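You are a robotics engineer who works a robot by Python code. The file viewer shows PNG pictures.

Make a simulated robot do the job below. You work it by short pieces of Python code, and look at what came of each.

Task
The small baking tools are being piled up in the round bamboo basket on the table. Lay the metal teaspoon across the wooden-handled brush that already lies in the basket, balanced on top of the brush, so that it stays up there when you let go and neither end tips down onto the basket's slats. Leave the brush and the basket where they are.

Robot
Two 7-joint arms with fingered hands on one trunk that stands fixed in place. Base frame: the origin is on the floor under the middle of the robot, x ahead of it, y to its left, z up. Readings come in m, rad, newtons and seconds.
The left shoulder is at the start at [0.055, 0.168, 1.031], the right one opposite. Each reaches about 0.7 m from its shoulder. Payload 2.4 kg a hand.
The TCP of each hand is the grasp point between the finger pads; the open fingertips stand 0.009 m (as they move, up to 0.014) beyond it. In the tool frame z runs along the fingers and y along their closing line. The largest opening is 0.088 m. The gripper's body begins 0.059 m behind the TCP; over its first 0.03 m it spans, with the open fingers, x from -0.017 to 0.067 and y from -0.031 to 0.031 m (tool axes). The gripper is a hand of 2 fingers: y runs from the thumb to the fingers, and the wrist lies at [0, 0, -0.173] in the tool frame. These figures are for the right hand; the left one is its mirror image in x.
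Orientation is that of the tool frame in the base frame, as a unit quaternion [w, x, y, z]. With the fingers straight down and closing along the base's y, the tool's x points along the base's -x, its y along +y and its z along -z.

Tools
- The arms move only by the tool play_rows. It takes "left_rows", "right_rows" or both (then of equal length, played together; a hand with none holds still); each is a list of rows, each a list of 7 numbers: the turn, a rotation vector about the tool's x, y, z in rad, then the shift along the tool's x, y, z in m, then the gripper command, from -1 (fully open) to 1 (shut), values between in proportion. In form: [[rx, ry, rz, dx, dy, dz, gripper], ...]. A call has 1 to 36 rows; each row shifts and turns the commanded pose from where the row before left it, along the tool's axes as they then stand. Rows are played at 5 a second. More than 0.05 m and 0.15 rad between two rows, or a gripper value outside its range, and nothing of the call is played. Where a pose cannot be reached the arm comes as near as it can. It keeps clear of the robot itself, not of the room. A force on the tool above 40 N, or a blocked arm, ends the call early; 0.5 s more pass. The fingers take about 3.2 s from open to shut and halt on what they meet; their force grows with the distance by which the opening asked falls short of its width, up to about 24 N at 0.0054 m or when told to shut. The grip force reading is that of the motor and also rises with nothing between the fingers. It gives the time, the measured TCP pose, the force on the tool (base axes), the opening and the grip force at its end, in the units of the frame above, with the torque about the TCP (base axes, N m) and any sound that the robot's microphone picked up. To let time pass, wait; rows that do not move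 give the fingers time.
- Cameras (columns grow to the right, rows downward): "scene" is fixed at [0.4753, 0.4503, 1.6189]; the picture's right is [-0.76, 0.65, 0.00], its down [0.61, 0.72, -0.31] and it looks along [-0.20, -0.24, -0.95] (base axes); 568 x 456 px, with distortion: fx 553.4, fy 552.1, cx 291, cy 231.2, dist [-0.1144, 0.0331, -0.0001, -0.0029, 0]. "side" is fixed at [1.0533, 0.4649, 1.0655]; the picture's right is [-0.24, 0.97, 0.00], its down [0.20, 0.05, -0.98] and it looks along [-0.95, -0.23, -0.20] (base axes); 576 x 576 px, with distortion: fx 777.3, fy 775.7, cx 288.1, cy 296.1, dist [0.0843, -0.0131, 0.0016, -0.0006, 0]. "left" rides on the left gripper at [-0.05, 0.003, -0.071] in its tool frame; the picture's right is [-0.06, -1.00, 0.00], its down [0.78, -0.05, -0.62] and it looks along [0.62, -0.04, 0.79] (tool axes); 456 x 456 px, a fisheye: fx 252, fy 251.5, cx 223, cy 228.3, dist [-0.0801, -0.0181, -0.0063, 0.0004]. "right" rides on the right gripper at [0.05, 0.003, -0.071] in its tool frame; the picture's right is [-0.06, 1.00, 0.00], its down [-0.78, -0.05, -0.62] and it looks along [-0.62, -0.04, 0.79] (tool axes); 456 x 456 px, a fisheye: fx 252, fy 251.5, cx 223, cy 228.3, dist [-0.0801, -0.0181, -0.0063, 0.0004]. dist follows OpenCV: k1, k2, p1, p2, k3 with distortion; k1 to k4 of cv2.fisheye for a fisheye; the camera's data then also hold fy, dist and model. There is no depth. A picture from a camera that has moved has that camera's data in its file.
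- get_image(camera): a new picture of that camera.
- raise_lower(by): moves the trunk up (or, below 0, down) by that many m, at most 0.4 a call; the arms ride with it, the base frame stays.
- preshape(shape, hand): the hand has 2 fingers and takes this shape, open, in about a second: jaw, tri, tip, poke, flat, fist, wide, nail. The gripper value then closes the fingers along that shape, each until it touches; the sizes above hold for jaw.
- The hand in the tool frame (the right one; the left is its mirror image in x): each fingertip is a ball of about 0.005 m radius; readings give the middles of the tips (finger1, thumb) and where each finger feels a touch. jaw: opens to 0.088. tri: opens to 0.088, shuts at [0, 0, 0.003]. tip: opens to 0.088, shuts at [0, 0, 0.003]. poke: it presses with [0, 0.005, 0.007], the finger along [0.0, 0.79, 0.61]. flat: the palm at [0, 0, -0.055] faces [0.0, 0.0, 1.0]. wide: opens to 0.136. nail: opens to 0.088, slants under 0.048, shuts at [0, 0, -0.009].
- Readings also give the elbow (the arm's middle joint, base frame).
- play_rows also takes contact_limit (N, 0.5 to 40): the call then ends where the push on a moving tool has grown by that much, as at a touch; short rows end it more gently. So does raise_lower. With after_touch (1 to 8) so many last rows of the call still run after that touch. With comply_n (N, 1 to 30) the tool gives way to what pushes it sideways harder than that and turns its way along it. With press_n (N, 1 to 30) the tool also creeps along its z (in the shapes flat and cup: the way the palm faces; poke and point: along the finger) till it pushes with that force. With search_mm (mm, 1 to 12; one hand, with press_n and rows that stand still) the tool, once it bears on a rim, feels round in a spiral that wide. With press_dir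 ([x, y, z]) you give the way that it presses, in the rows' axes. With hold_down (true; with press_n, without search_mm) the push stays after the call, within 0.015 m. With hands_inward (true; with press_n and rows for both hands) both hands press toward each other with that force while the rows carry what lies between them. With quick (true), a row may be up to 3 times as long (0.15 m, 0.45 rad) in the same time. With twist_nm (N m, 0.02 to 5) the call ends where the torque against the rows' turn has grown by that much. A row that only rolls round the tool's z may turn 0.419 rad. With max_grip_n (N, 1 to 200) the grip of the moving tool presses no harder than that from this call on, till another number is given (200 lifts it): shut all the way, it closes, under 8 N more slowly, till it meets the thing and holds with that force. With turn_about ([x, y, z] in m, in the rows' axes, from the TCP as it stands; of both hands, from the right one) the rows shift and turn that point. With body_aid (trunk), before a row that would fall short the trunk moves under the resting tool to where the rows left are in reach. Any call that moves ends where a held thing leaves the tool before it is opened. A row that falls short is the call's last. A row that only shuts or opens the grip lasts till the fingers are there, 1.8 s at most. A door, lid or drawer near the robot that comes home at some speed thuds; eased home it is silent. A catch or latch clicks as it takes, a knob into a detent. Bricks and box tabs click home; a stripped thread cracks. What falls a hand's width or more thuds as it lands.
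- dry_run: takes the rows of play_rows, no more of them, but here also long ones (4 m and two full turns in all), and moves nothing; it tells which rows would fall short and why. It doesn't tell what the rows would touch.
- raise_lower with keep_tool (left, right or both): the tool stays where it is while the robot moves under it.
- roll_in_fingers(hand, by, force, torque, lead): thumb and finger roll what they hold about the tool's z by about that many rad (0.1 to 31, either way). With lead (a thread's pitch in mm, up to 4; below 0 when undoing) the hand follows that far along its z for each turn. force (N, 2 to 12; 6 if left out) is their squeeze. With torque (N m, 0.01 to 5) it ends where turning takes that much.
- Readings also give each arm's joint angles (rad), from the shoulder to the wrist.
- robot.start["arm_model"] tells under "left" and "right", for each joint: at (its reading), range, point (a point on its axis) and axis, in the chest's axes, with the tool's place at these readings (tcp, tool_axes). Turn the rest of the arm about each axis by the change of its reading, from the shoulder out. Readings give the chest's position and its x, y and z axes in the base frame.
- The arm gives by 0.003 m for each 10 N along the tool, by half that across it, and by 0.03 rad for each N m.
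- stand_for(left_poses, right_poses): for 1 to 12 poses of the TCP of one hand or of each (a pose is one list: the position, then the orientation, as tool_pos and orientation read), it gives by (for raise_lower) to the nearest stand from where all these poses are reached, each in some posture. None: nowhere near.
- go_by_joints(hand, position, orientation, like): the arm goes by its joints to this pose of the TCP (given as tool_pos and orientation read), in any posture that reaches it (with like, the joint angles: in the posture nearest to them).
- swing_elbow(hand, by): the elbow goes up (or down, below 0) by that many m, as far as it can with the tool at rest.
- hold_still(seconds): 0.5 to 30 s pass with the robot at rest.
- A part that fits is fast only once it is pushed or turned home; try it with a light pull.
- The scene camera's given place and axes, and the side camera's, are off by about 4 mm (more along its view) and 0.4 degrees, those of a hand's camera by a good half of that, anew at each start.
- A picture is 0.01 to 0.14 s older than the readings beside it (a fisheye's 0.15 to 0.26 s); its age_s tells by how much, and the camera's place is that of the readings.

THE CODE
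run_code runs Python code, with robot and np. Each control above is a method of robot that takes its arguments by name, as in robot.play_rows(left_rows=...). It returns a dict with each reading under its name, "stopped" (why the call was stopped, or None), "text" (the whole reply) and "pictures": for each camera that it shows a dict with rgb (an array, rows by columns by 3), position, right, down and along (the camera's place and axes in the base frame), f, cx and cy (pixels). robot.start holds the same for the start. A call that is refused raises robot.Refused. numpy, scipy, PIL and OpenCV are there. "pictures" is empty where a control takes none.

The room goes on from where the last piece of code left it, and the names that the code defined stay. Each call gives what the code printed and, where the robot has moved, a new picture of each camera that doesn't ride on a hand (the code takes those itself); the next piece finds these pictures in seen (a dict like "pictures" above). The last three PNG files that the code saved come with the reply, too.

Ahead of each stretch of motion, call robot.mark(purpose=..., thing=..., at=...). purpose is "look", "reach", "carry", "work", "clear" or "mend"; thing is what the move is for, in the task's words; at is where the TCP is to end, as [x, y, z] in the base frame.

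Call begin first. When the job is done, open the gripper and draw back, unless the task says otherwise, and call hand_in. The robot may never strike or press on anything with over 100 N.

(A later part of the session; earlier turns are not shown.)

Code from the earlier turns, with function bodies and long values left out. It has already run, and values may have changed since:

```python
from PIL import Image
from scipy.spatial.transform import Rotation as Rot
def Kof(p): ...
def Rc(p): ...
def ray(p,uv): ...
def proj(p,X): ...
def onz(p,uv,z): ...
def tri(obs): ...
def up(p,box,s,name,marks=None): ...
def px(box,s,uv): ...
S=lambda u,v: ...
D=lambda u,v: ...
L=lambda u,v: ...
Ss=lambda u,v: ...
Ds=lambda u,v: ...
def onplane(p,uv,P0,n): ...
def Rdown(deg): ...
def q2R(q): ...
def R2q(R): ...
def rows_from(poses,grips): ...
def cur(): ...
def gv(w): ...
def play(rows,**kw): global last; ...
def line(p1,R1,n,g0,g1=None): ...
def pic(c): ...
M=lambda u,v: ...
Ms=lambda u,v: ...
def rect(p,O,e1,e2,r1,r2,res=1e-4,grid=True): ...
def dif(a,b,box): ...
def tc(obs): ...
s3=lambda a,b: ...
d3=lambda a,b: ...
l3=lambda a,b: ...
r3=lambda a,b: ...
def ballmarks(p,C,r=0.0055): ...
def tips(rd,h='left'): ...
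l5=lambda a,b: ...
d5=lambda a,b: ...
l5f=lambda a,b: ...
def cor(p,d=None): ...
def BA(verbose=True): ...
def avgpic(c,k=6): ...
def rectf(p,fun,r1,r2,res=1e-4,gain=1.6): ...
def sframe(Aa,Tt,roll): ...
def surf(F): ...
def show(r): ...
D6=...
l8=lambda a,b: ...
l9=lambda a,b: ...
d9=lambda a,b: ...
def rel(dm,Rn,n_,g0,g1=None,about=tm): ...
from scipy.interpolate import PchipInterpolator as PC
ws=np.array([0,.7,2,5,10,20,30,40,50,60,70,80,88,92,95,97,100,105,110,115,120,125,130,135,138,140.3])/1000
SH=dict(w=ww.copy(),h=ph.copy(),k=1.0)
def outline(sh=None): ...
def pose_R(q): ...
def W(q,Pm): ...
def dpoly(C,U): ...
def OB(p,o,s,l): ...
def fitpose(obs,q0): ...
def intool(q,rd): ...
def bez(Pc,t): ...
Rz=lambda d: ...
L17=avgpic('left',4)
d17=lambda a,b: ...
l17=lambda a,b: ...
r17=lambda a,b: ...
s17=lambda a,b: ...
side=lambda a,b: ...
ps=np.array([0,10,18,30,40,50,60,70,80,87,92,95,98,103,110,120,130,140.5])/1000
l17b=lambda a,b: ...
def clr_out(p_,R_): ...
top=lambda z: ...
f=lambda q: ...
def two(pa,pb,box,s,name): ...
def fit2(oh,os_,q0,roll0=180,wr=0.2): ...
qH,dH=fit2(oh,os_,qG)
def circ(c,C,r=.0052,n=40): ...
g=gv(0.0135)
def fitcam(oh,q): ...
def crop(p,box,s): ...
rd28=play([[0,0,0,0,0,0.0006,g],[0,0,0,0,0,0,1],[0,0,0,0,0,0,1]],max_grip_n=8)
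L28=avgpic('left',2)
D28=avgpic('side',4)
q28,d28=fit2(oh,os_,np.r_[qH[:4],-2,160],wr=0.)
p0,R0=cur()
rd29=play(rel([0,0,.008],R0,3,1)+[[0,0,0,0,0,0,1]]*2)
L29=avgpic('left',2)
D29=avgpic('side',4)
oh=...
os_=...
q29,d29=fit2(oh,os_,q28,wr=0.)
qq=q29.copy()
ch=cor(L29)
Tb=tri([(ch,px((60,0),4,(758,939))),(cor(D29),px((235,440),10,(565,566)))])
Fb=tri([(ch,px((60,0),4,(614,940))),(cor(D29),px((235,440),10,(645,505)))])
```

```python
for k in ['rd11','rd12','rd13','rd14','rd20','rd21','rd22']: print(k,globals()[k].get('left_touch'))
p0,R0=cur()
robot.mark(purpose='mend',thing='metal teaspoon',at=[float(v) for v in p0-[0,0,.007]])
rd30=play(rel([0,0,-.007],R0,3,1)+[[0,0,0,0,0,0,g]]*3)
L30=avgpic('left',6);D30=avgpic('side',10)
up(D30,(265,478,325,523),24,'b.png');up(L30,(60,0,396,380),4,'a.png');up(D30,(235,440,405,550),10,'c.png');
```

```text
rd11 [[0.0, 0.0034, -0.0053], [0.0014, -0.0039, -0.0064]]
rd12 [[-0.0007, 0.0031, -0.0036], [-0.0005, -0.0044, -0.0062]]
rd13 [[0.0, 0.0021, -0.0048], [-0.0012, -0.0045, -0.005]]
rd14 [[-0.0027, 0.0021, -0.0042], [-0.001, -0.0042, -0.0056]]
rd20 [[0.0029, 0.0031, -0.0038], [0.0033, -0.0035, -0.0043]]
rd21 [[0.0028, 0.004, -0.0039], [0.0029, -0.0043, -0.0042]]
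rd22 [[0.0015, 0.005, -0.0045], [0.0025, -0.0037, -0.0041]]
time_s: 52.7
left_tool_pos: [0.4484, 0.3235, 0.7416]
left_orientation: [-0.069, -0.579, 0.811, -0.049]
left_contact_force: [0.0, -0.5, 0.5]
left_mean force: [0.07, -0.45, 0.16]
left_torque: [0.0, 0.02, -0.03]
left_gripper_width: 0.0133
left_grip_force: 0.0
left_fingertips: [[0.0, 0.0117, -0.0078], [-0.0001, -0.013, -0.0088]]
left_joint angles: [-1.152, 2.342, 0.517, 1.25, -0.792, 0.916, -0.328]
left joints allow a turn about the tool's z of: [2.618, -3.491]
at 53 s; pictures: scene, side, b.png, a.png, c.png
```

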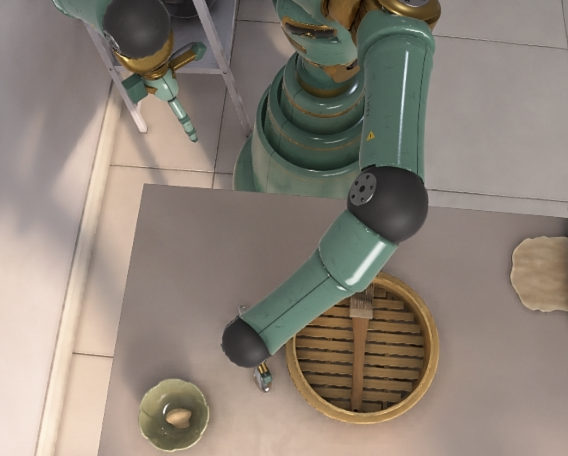

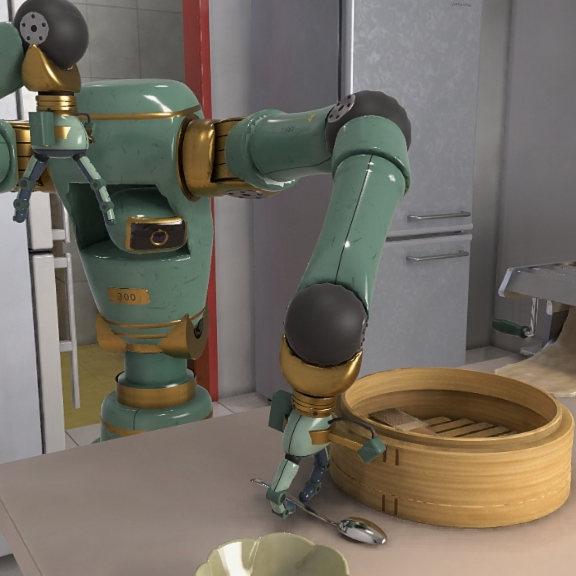

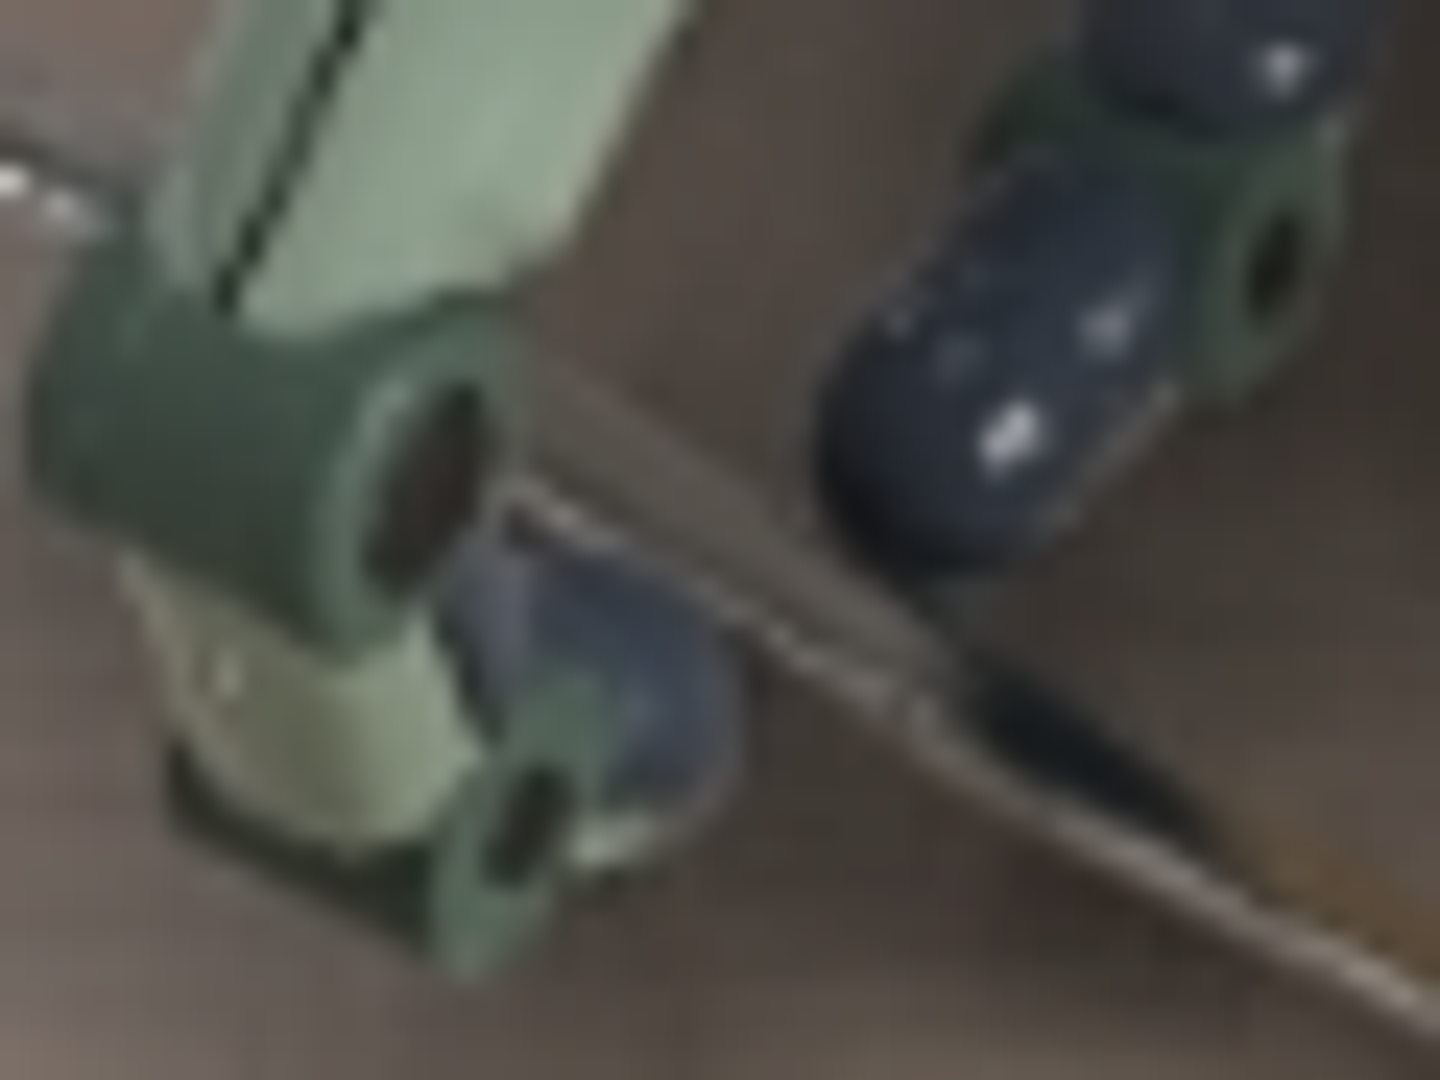

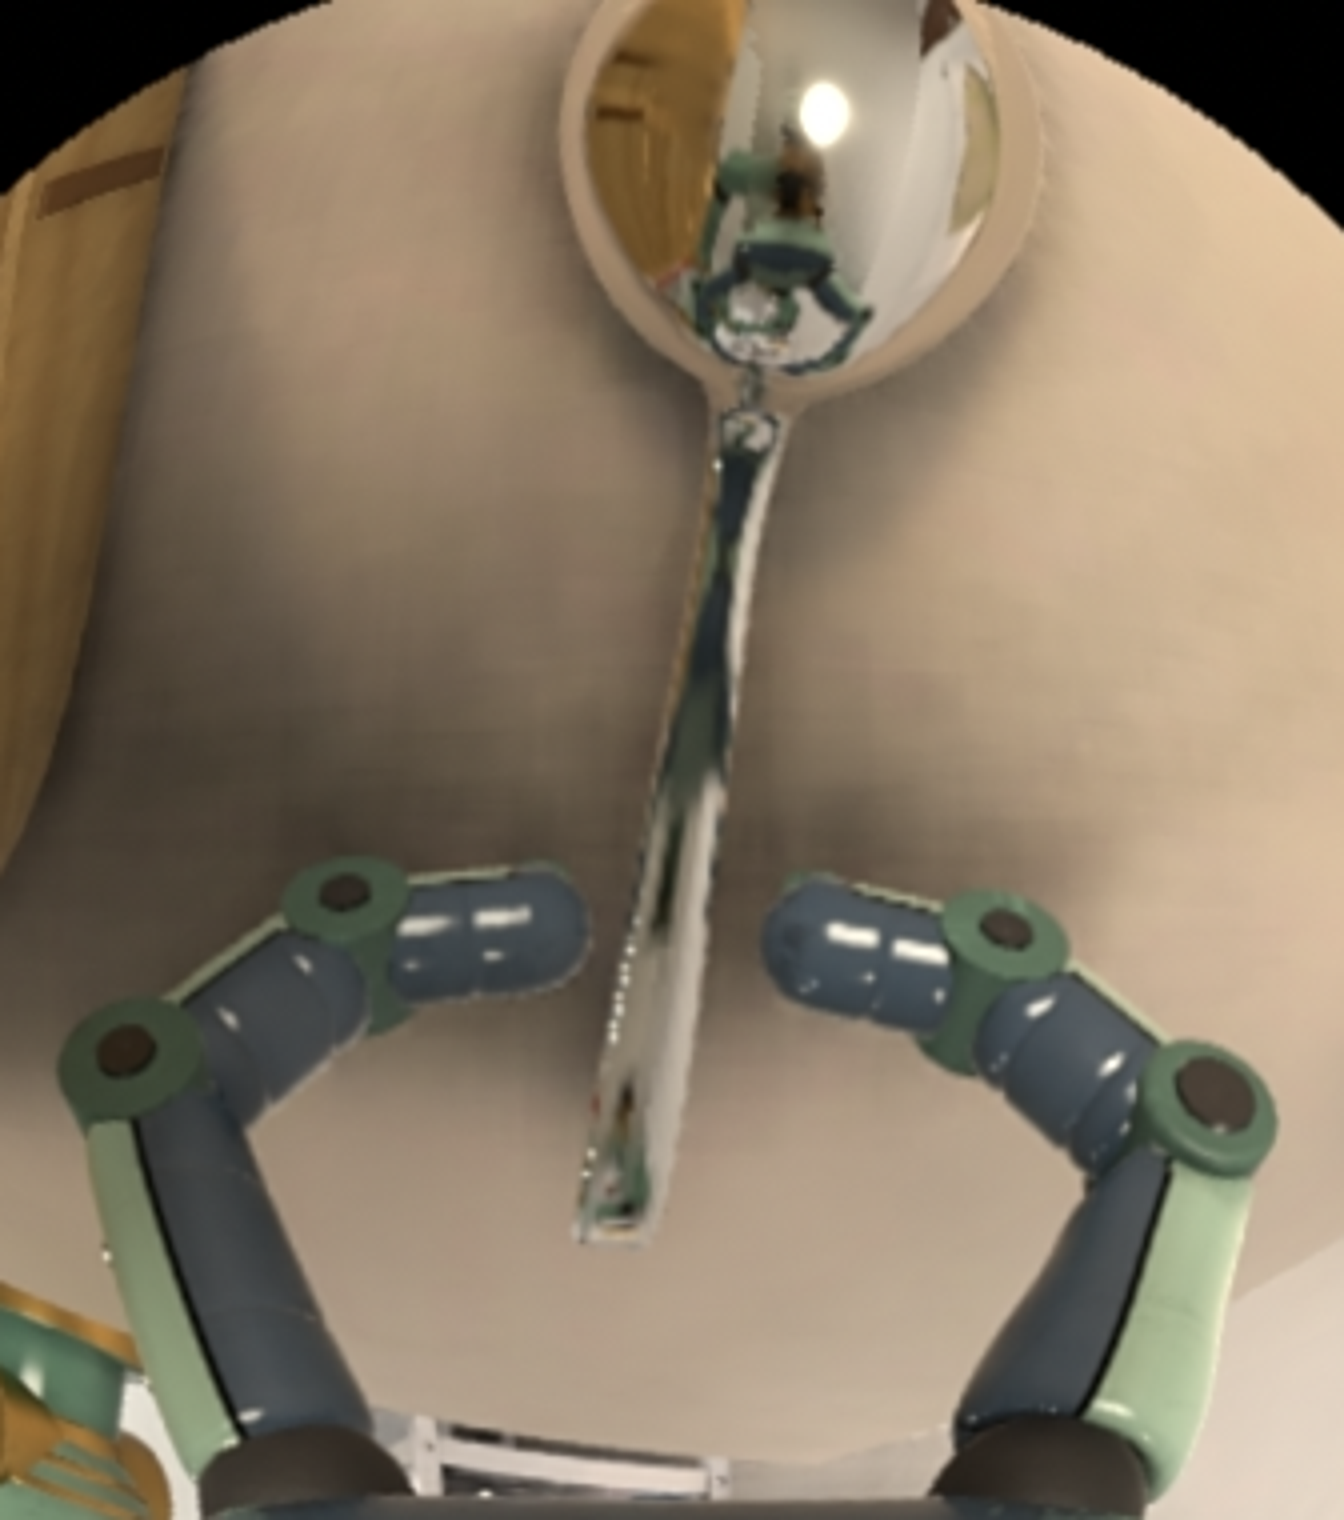

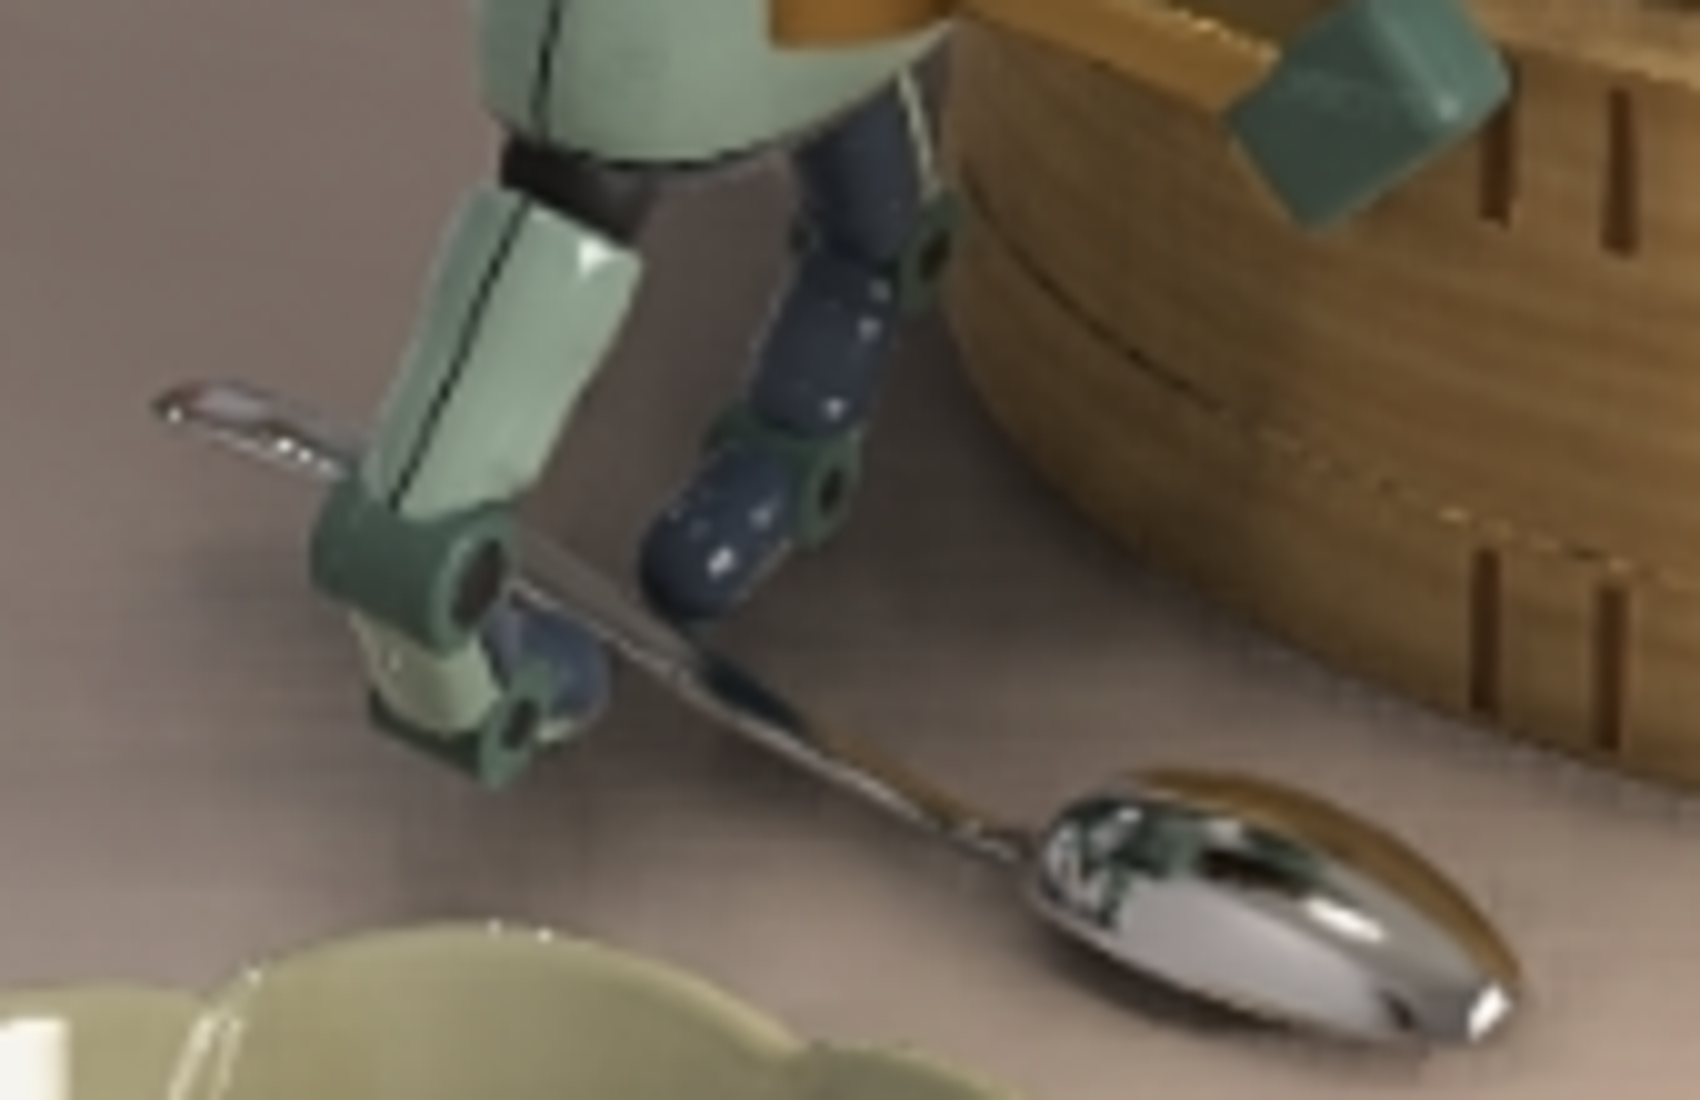

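```python
p0,R0=cur()
Rn=Rz(-4.8)*R0*Rot.from_euler('y',3,degrees=True)
rd31=play(rel(np.array([0,0,.0016])+R0.apply([0,.0008,0]),Rn,3,g)+[[0,0,0,0,0,0,g]]*2)
L31=avgpic('left',6);D31=avgpic('side',10)
up(D31,(265,478,325,523),24,'b.png');up(L31,(60,0,396,380),4,'a.png');
```

```text
time_s: 54.1
left_tool_pos: [0.4478, 0.3225, 0.7446]
left_orientation: [-0.092, -0.544, 0.832, -0.059]
left_contact_force: [-0.1, 0.2, 0.2]
left_mean force: [0.26, -0.06, -0.48]
left_torque: [0.0, 0.01, 0.03]
left_gripper_width: 0.0133
left_grip_force: 0.1
left_fingertips: [[0.0, 0.0117, -0.0078], [-0.0001, -0.013, -0.0088]]
left_joint angles: [-1.141, 2.375, 0.457, 1.206, -0.658, 0.956, -0.504]
left joints allow a turn about the tool's z of: [2.443, -3.665]
at 54 s; pictures: scene, side, b.png, a.png
```

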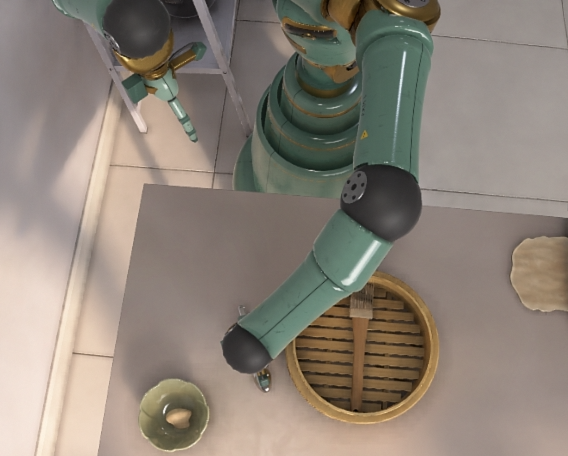

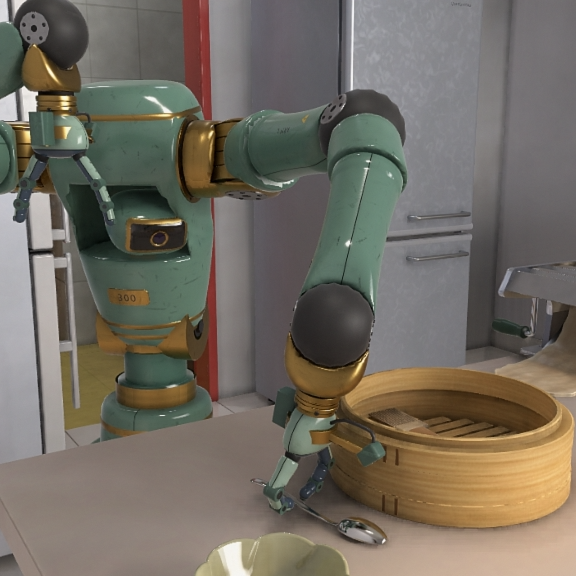

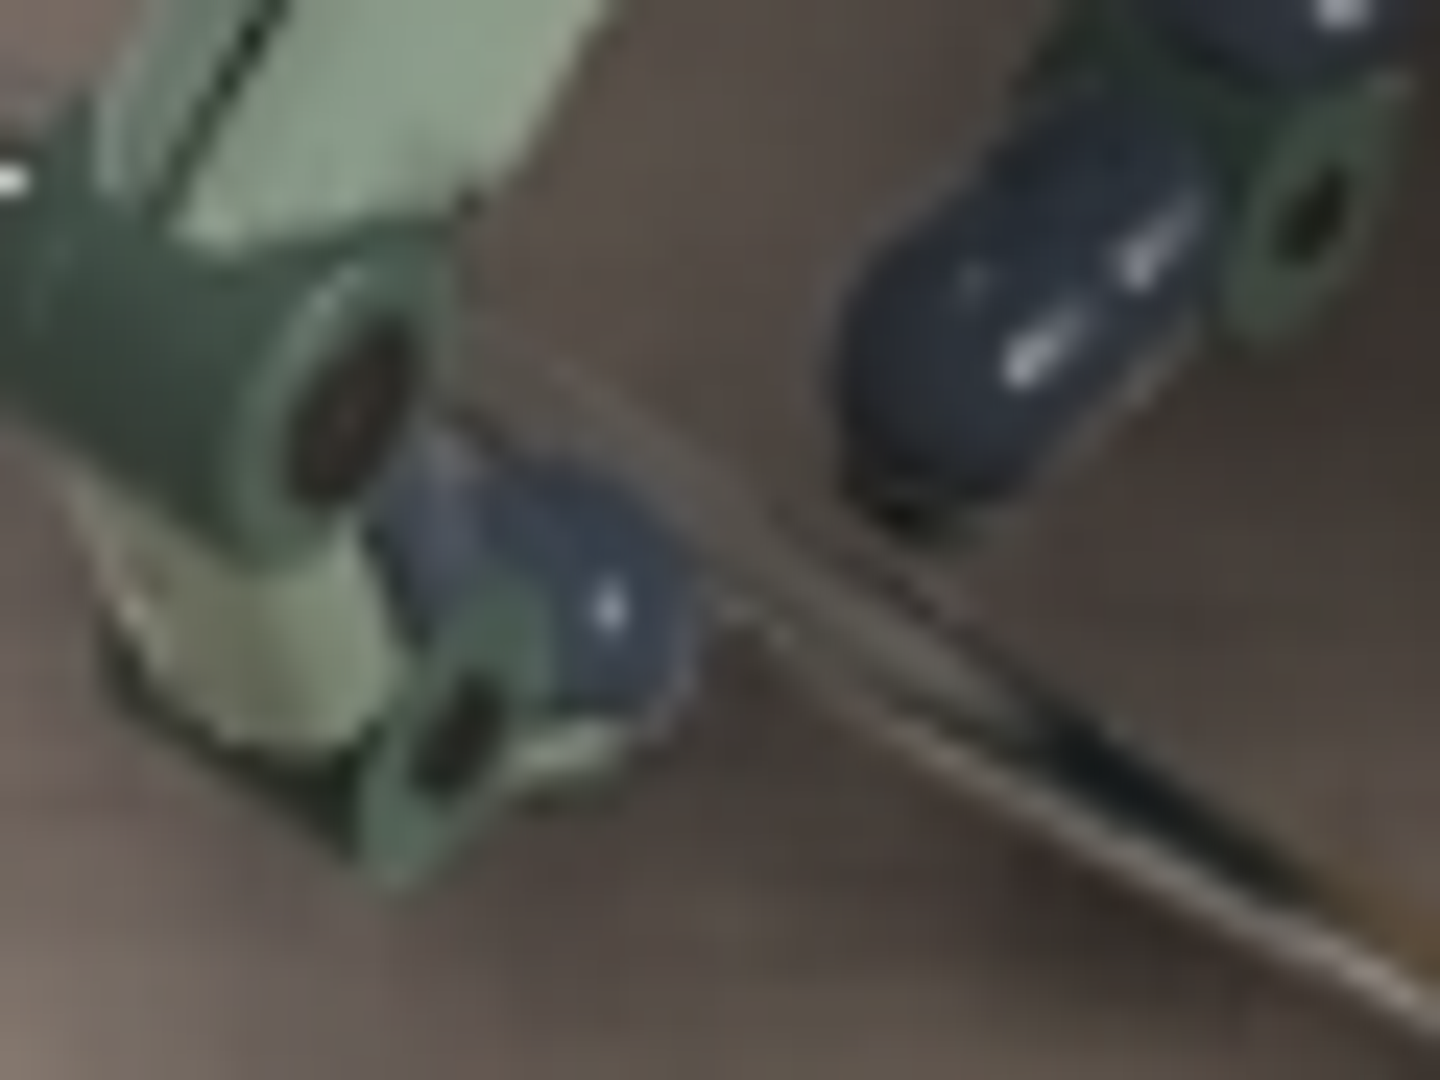

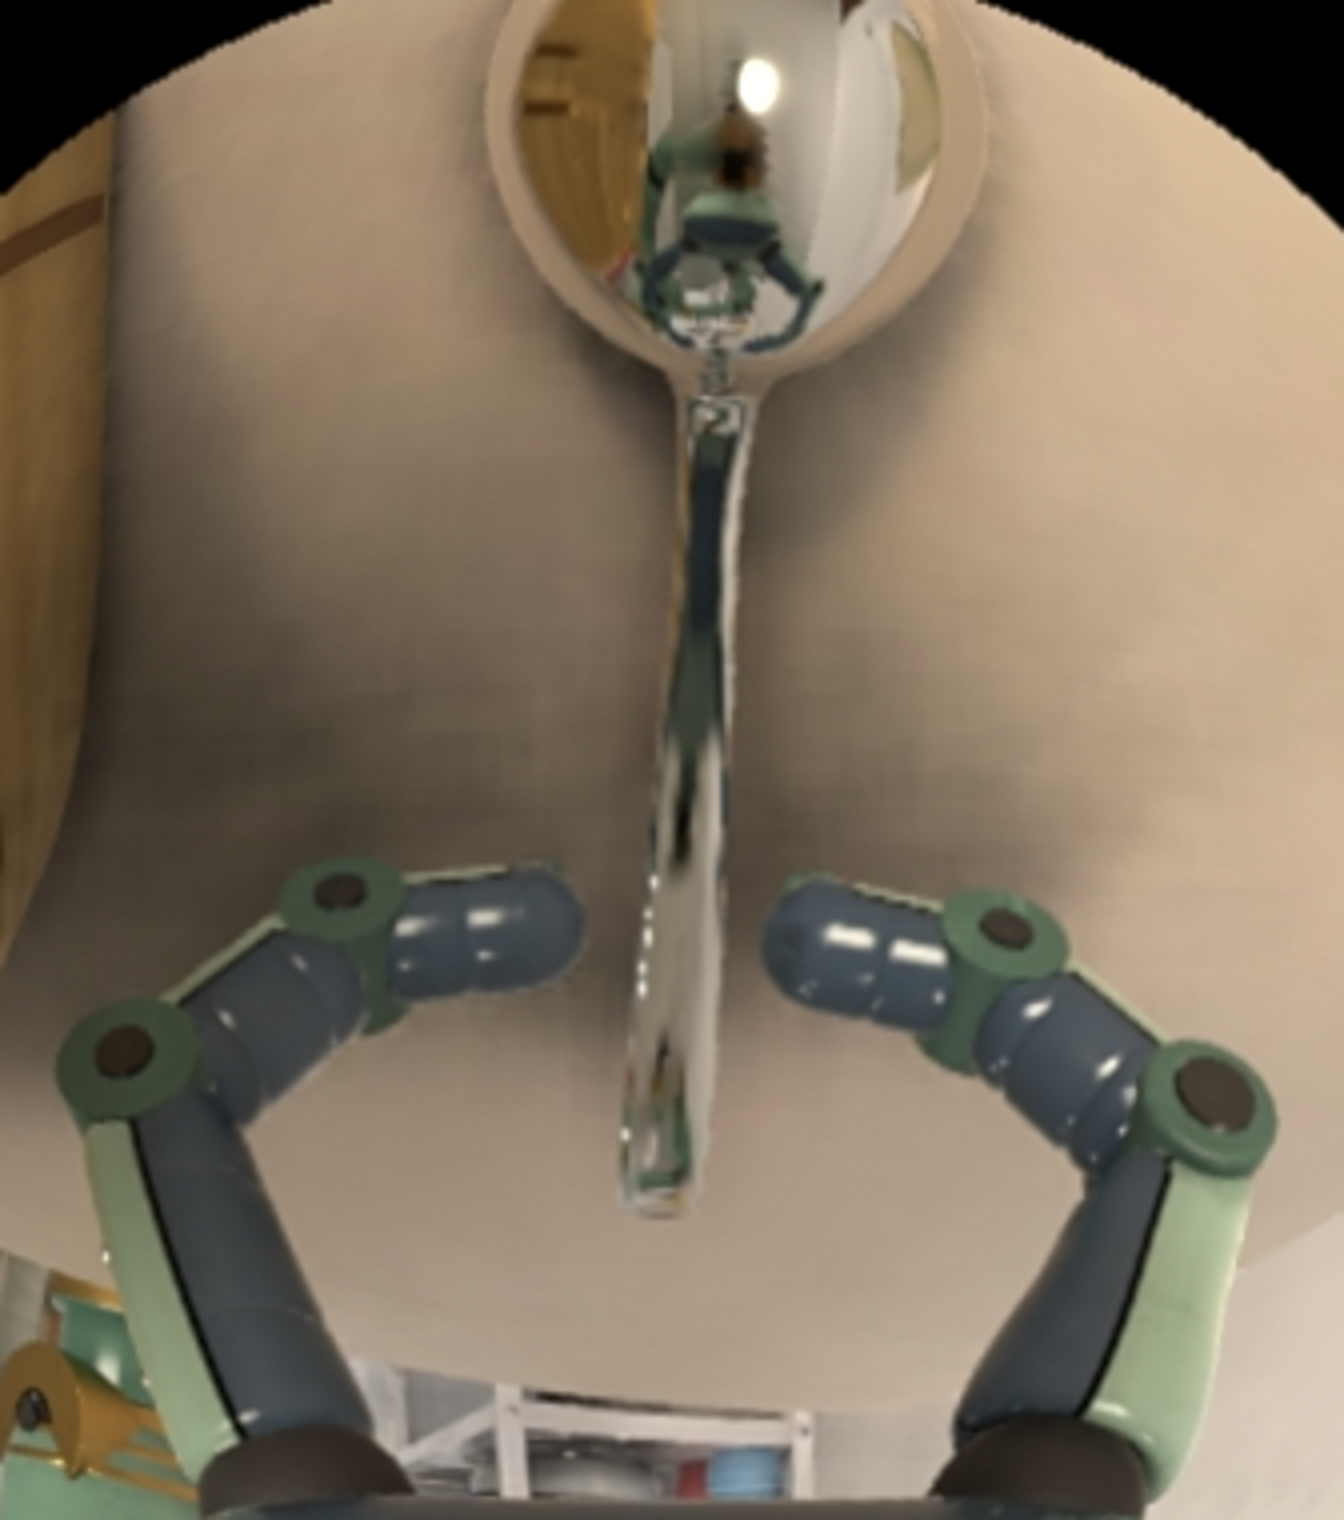

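```python
def enh(a,lo=30,hi=150): return np.clip((a.astype(float)-lo)*255/(hi-lo),0,255).astype(np.uint8)
Lz=avgpic('left',16);Dz=avgpic('side',24)
def cropN(p,box,s): return np.array(Image.fromarray(p['rgb']).crop(box).resize(((box[2]-box[0])*s,(box[3]-box[1])*s),Image.LANCZOS))
Image.fromarray(enh(np.vstack([np.hstack([cropN(P_,(175,208,215,238),22),cropN(P_,(243,208,283,238),22)]) for P_ in (Lz,L17)]),30,190)).save('n1.png')
Image.fromarray(enh(cropN(Dz,(280,484,316,515),36),25,125)).save('n2.png')
Image.fromarray(enh(np.hstack([cropN(D6,(291,505,309,525),44),cropN(D6,(316,492,334,512),44)]),25,150)).save('n3.png')
```

```text
at 54 s; pictures: n1.png, n2.png, n3.png
```

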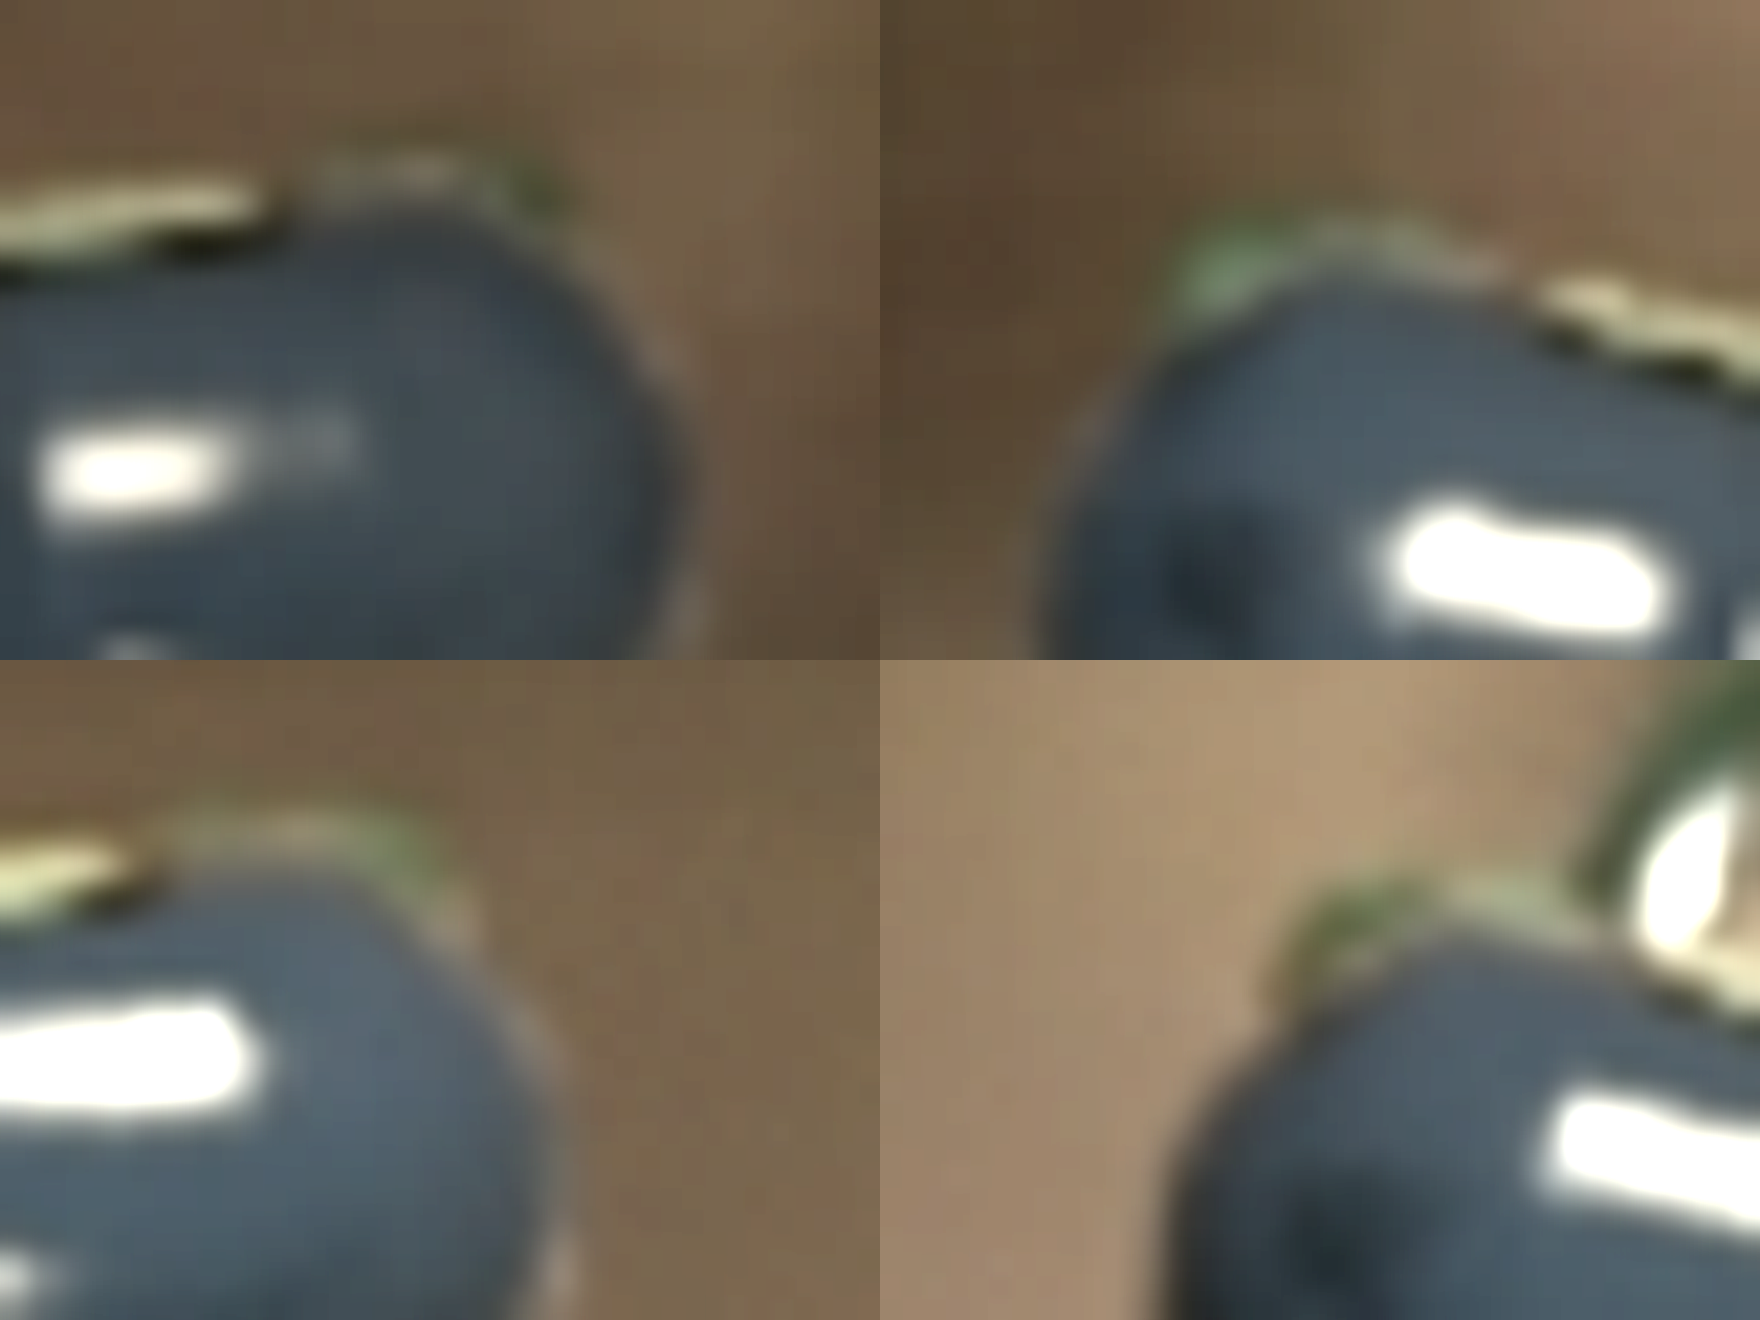

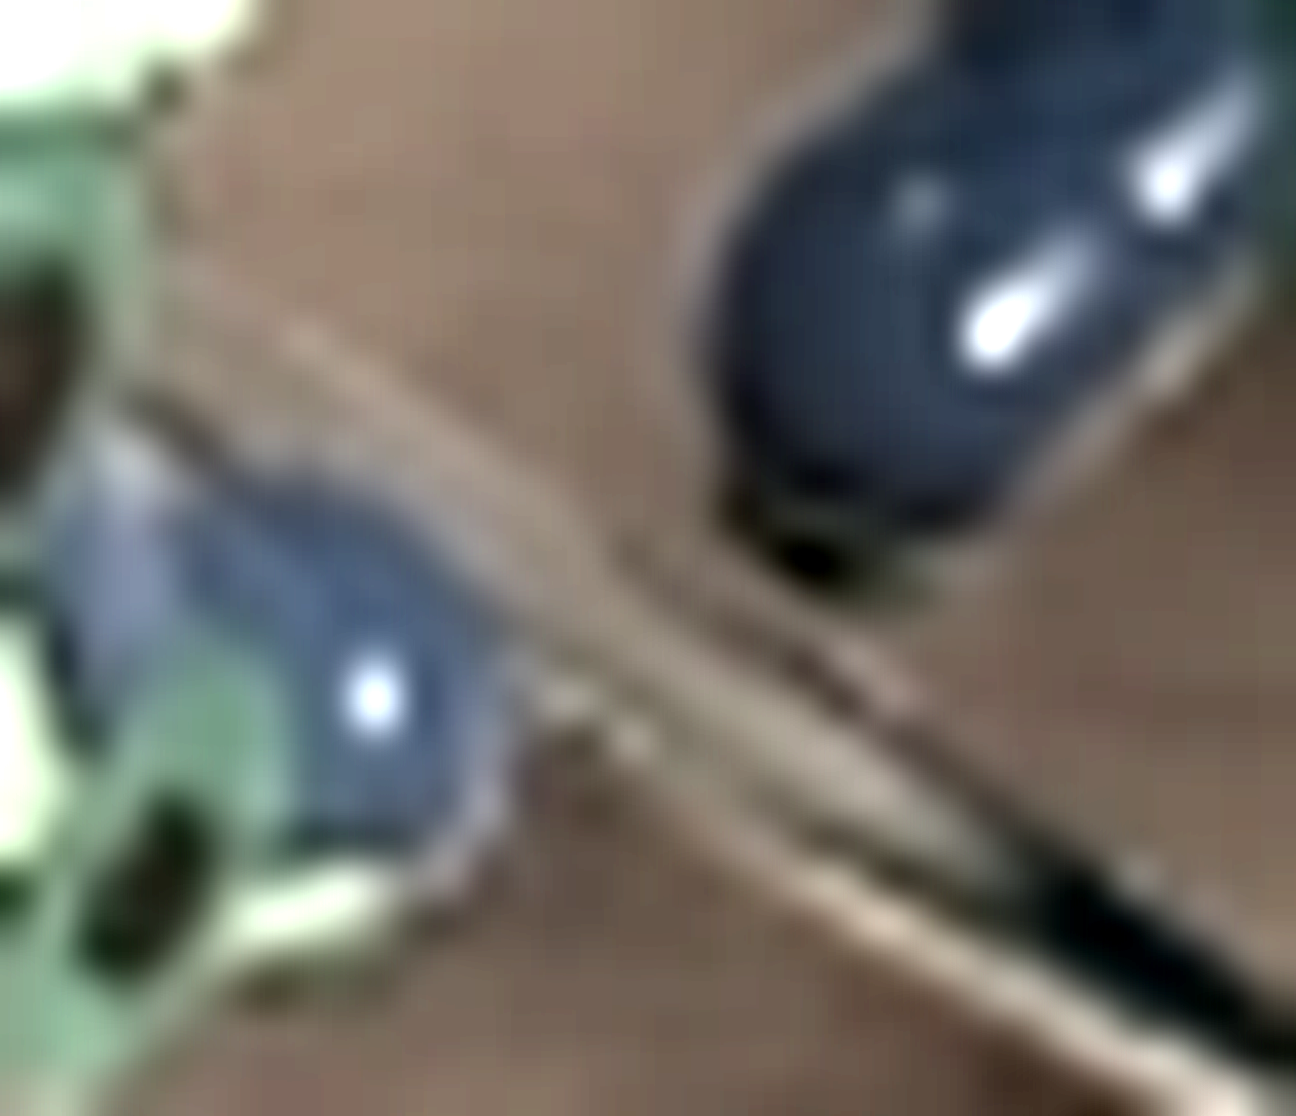

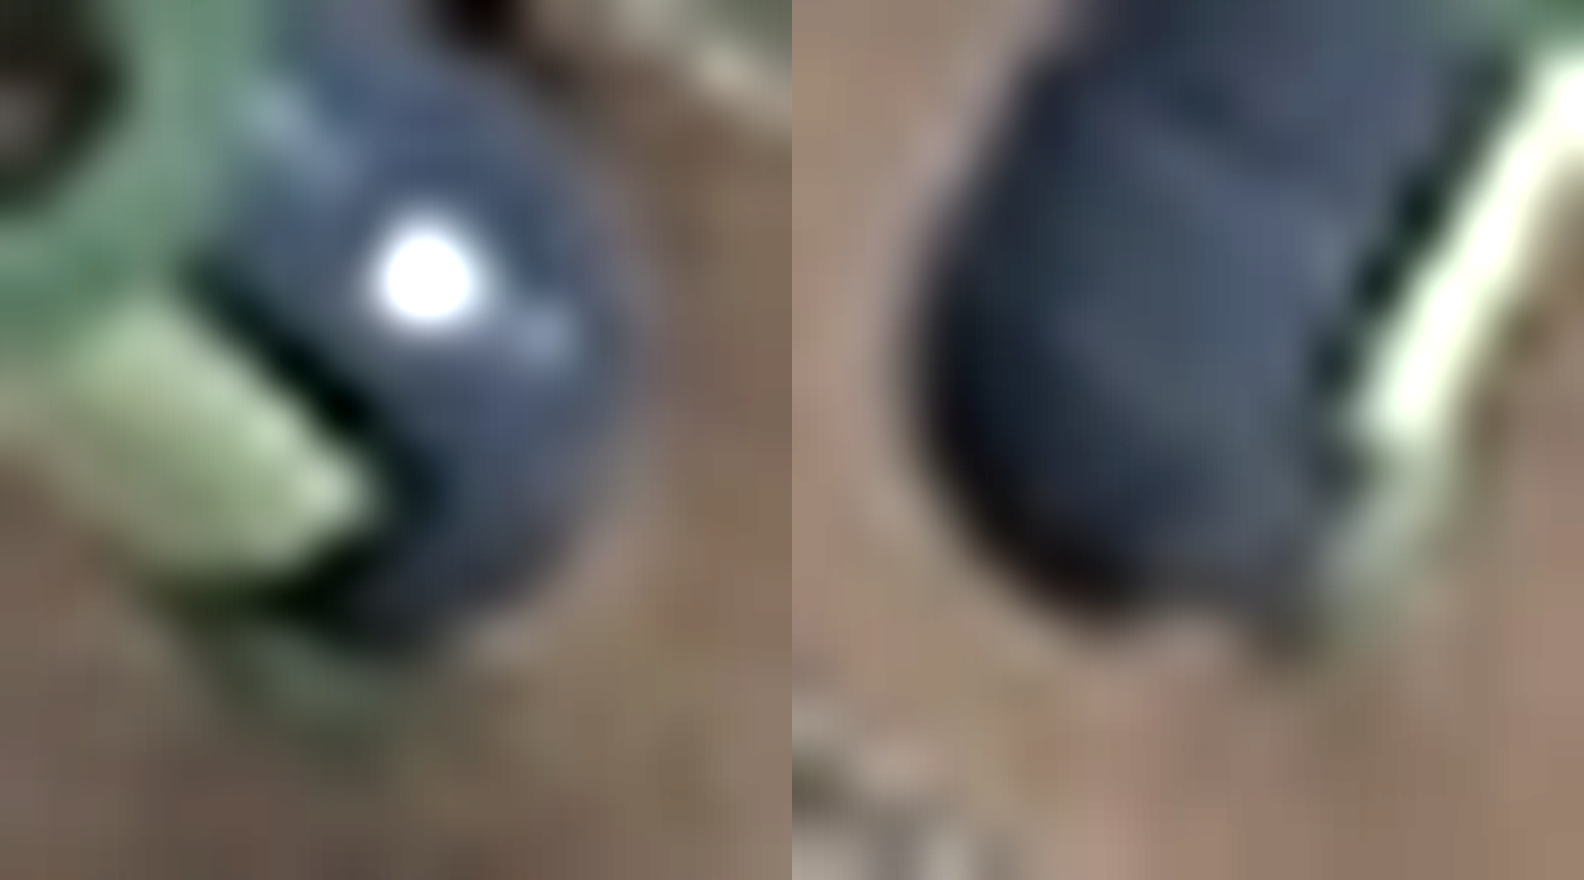

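```python
rd32=play([[0,0,0,0,0,0.0003,g],[0,0,0,0,0,0,1],[0,0,0,0,0,0,1]],max_grip_n=8)
L32=avgpic('left',2);D32=avgpic('side',4)
up(D32,(265,478,325,523),24,'b.png');up(L32,(60,0,396,380),4,'a.png');up(D32,(235,440,405,550),10,'c.png');
```

```text
time_s: 55.6
left_tool_pos: [0.448, 0.3227, 0.7441]
left_orientation: [-0.092, -0.544, 0.832, -0.059]
left_contact_force: [-0.2, 1.1, 0.4]
left_mean force: [-0.17, -0.07, 0.01]
left_torque: [0.0, 0.03, 0.01]
left_gripper_width: 0.0016
left_grip_force: 8.4
left_fingertips: [[0.0003, 0.0033, -0.0113], [0.0001, -0.0045, -0.0117]]
left_joint angles: [-1.143, 2.375, 0.459, 1.204, -0.658, 0.956, -0.504]
left joints allow a turn about the tool's z of: [2.443, -3.665]
at 56 s; pictures: scene, side, b.png, a.png, c.png
```

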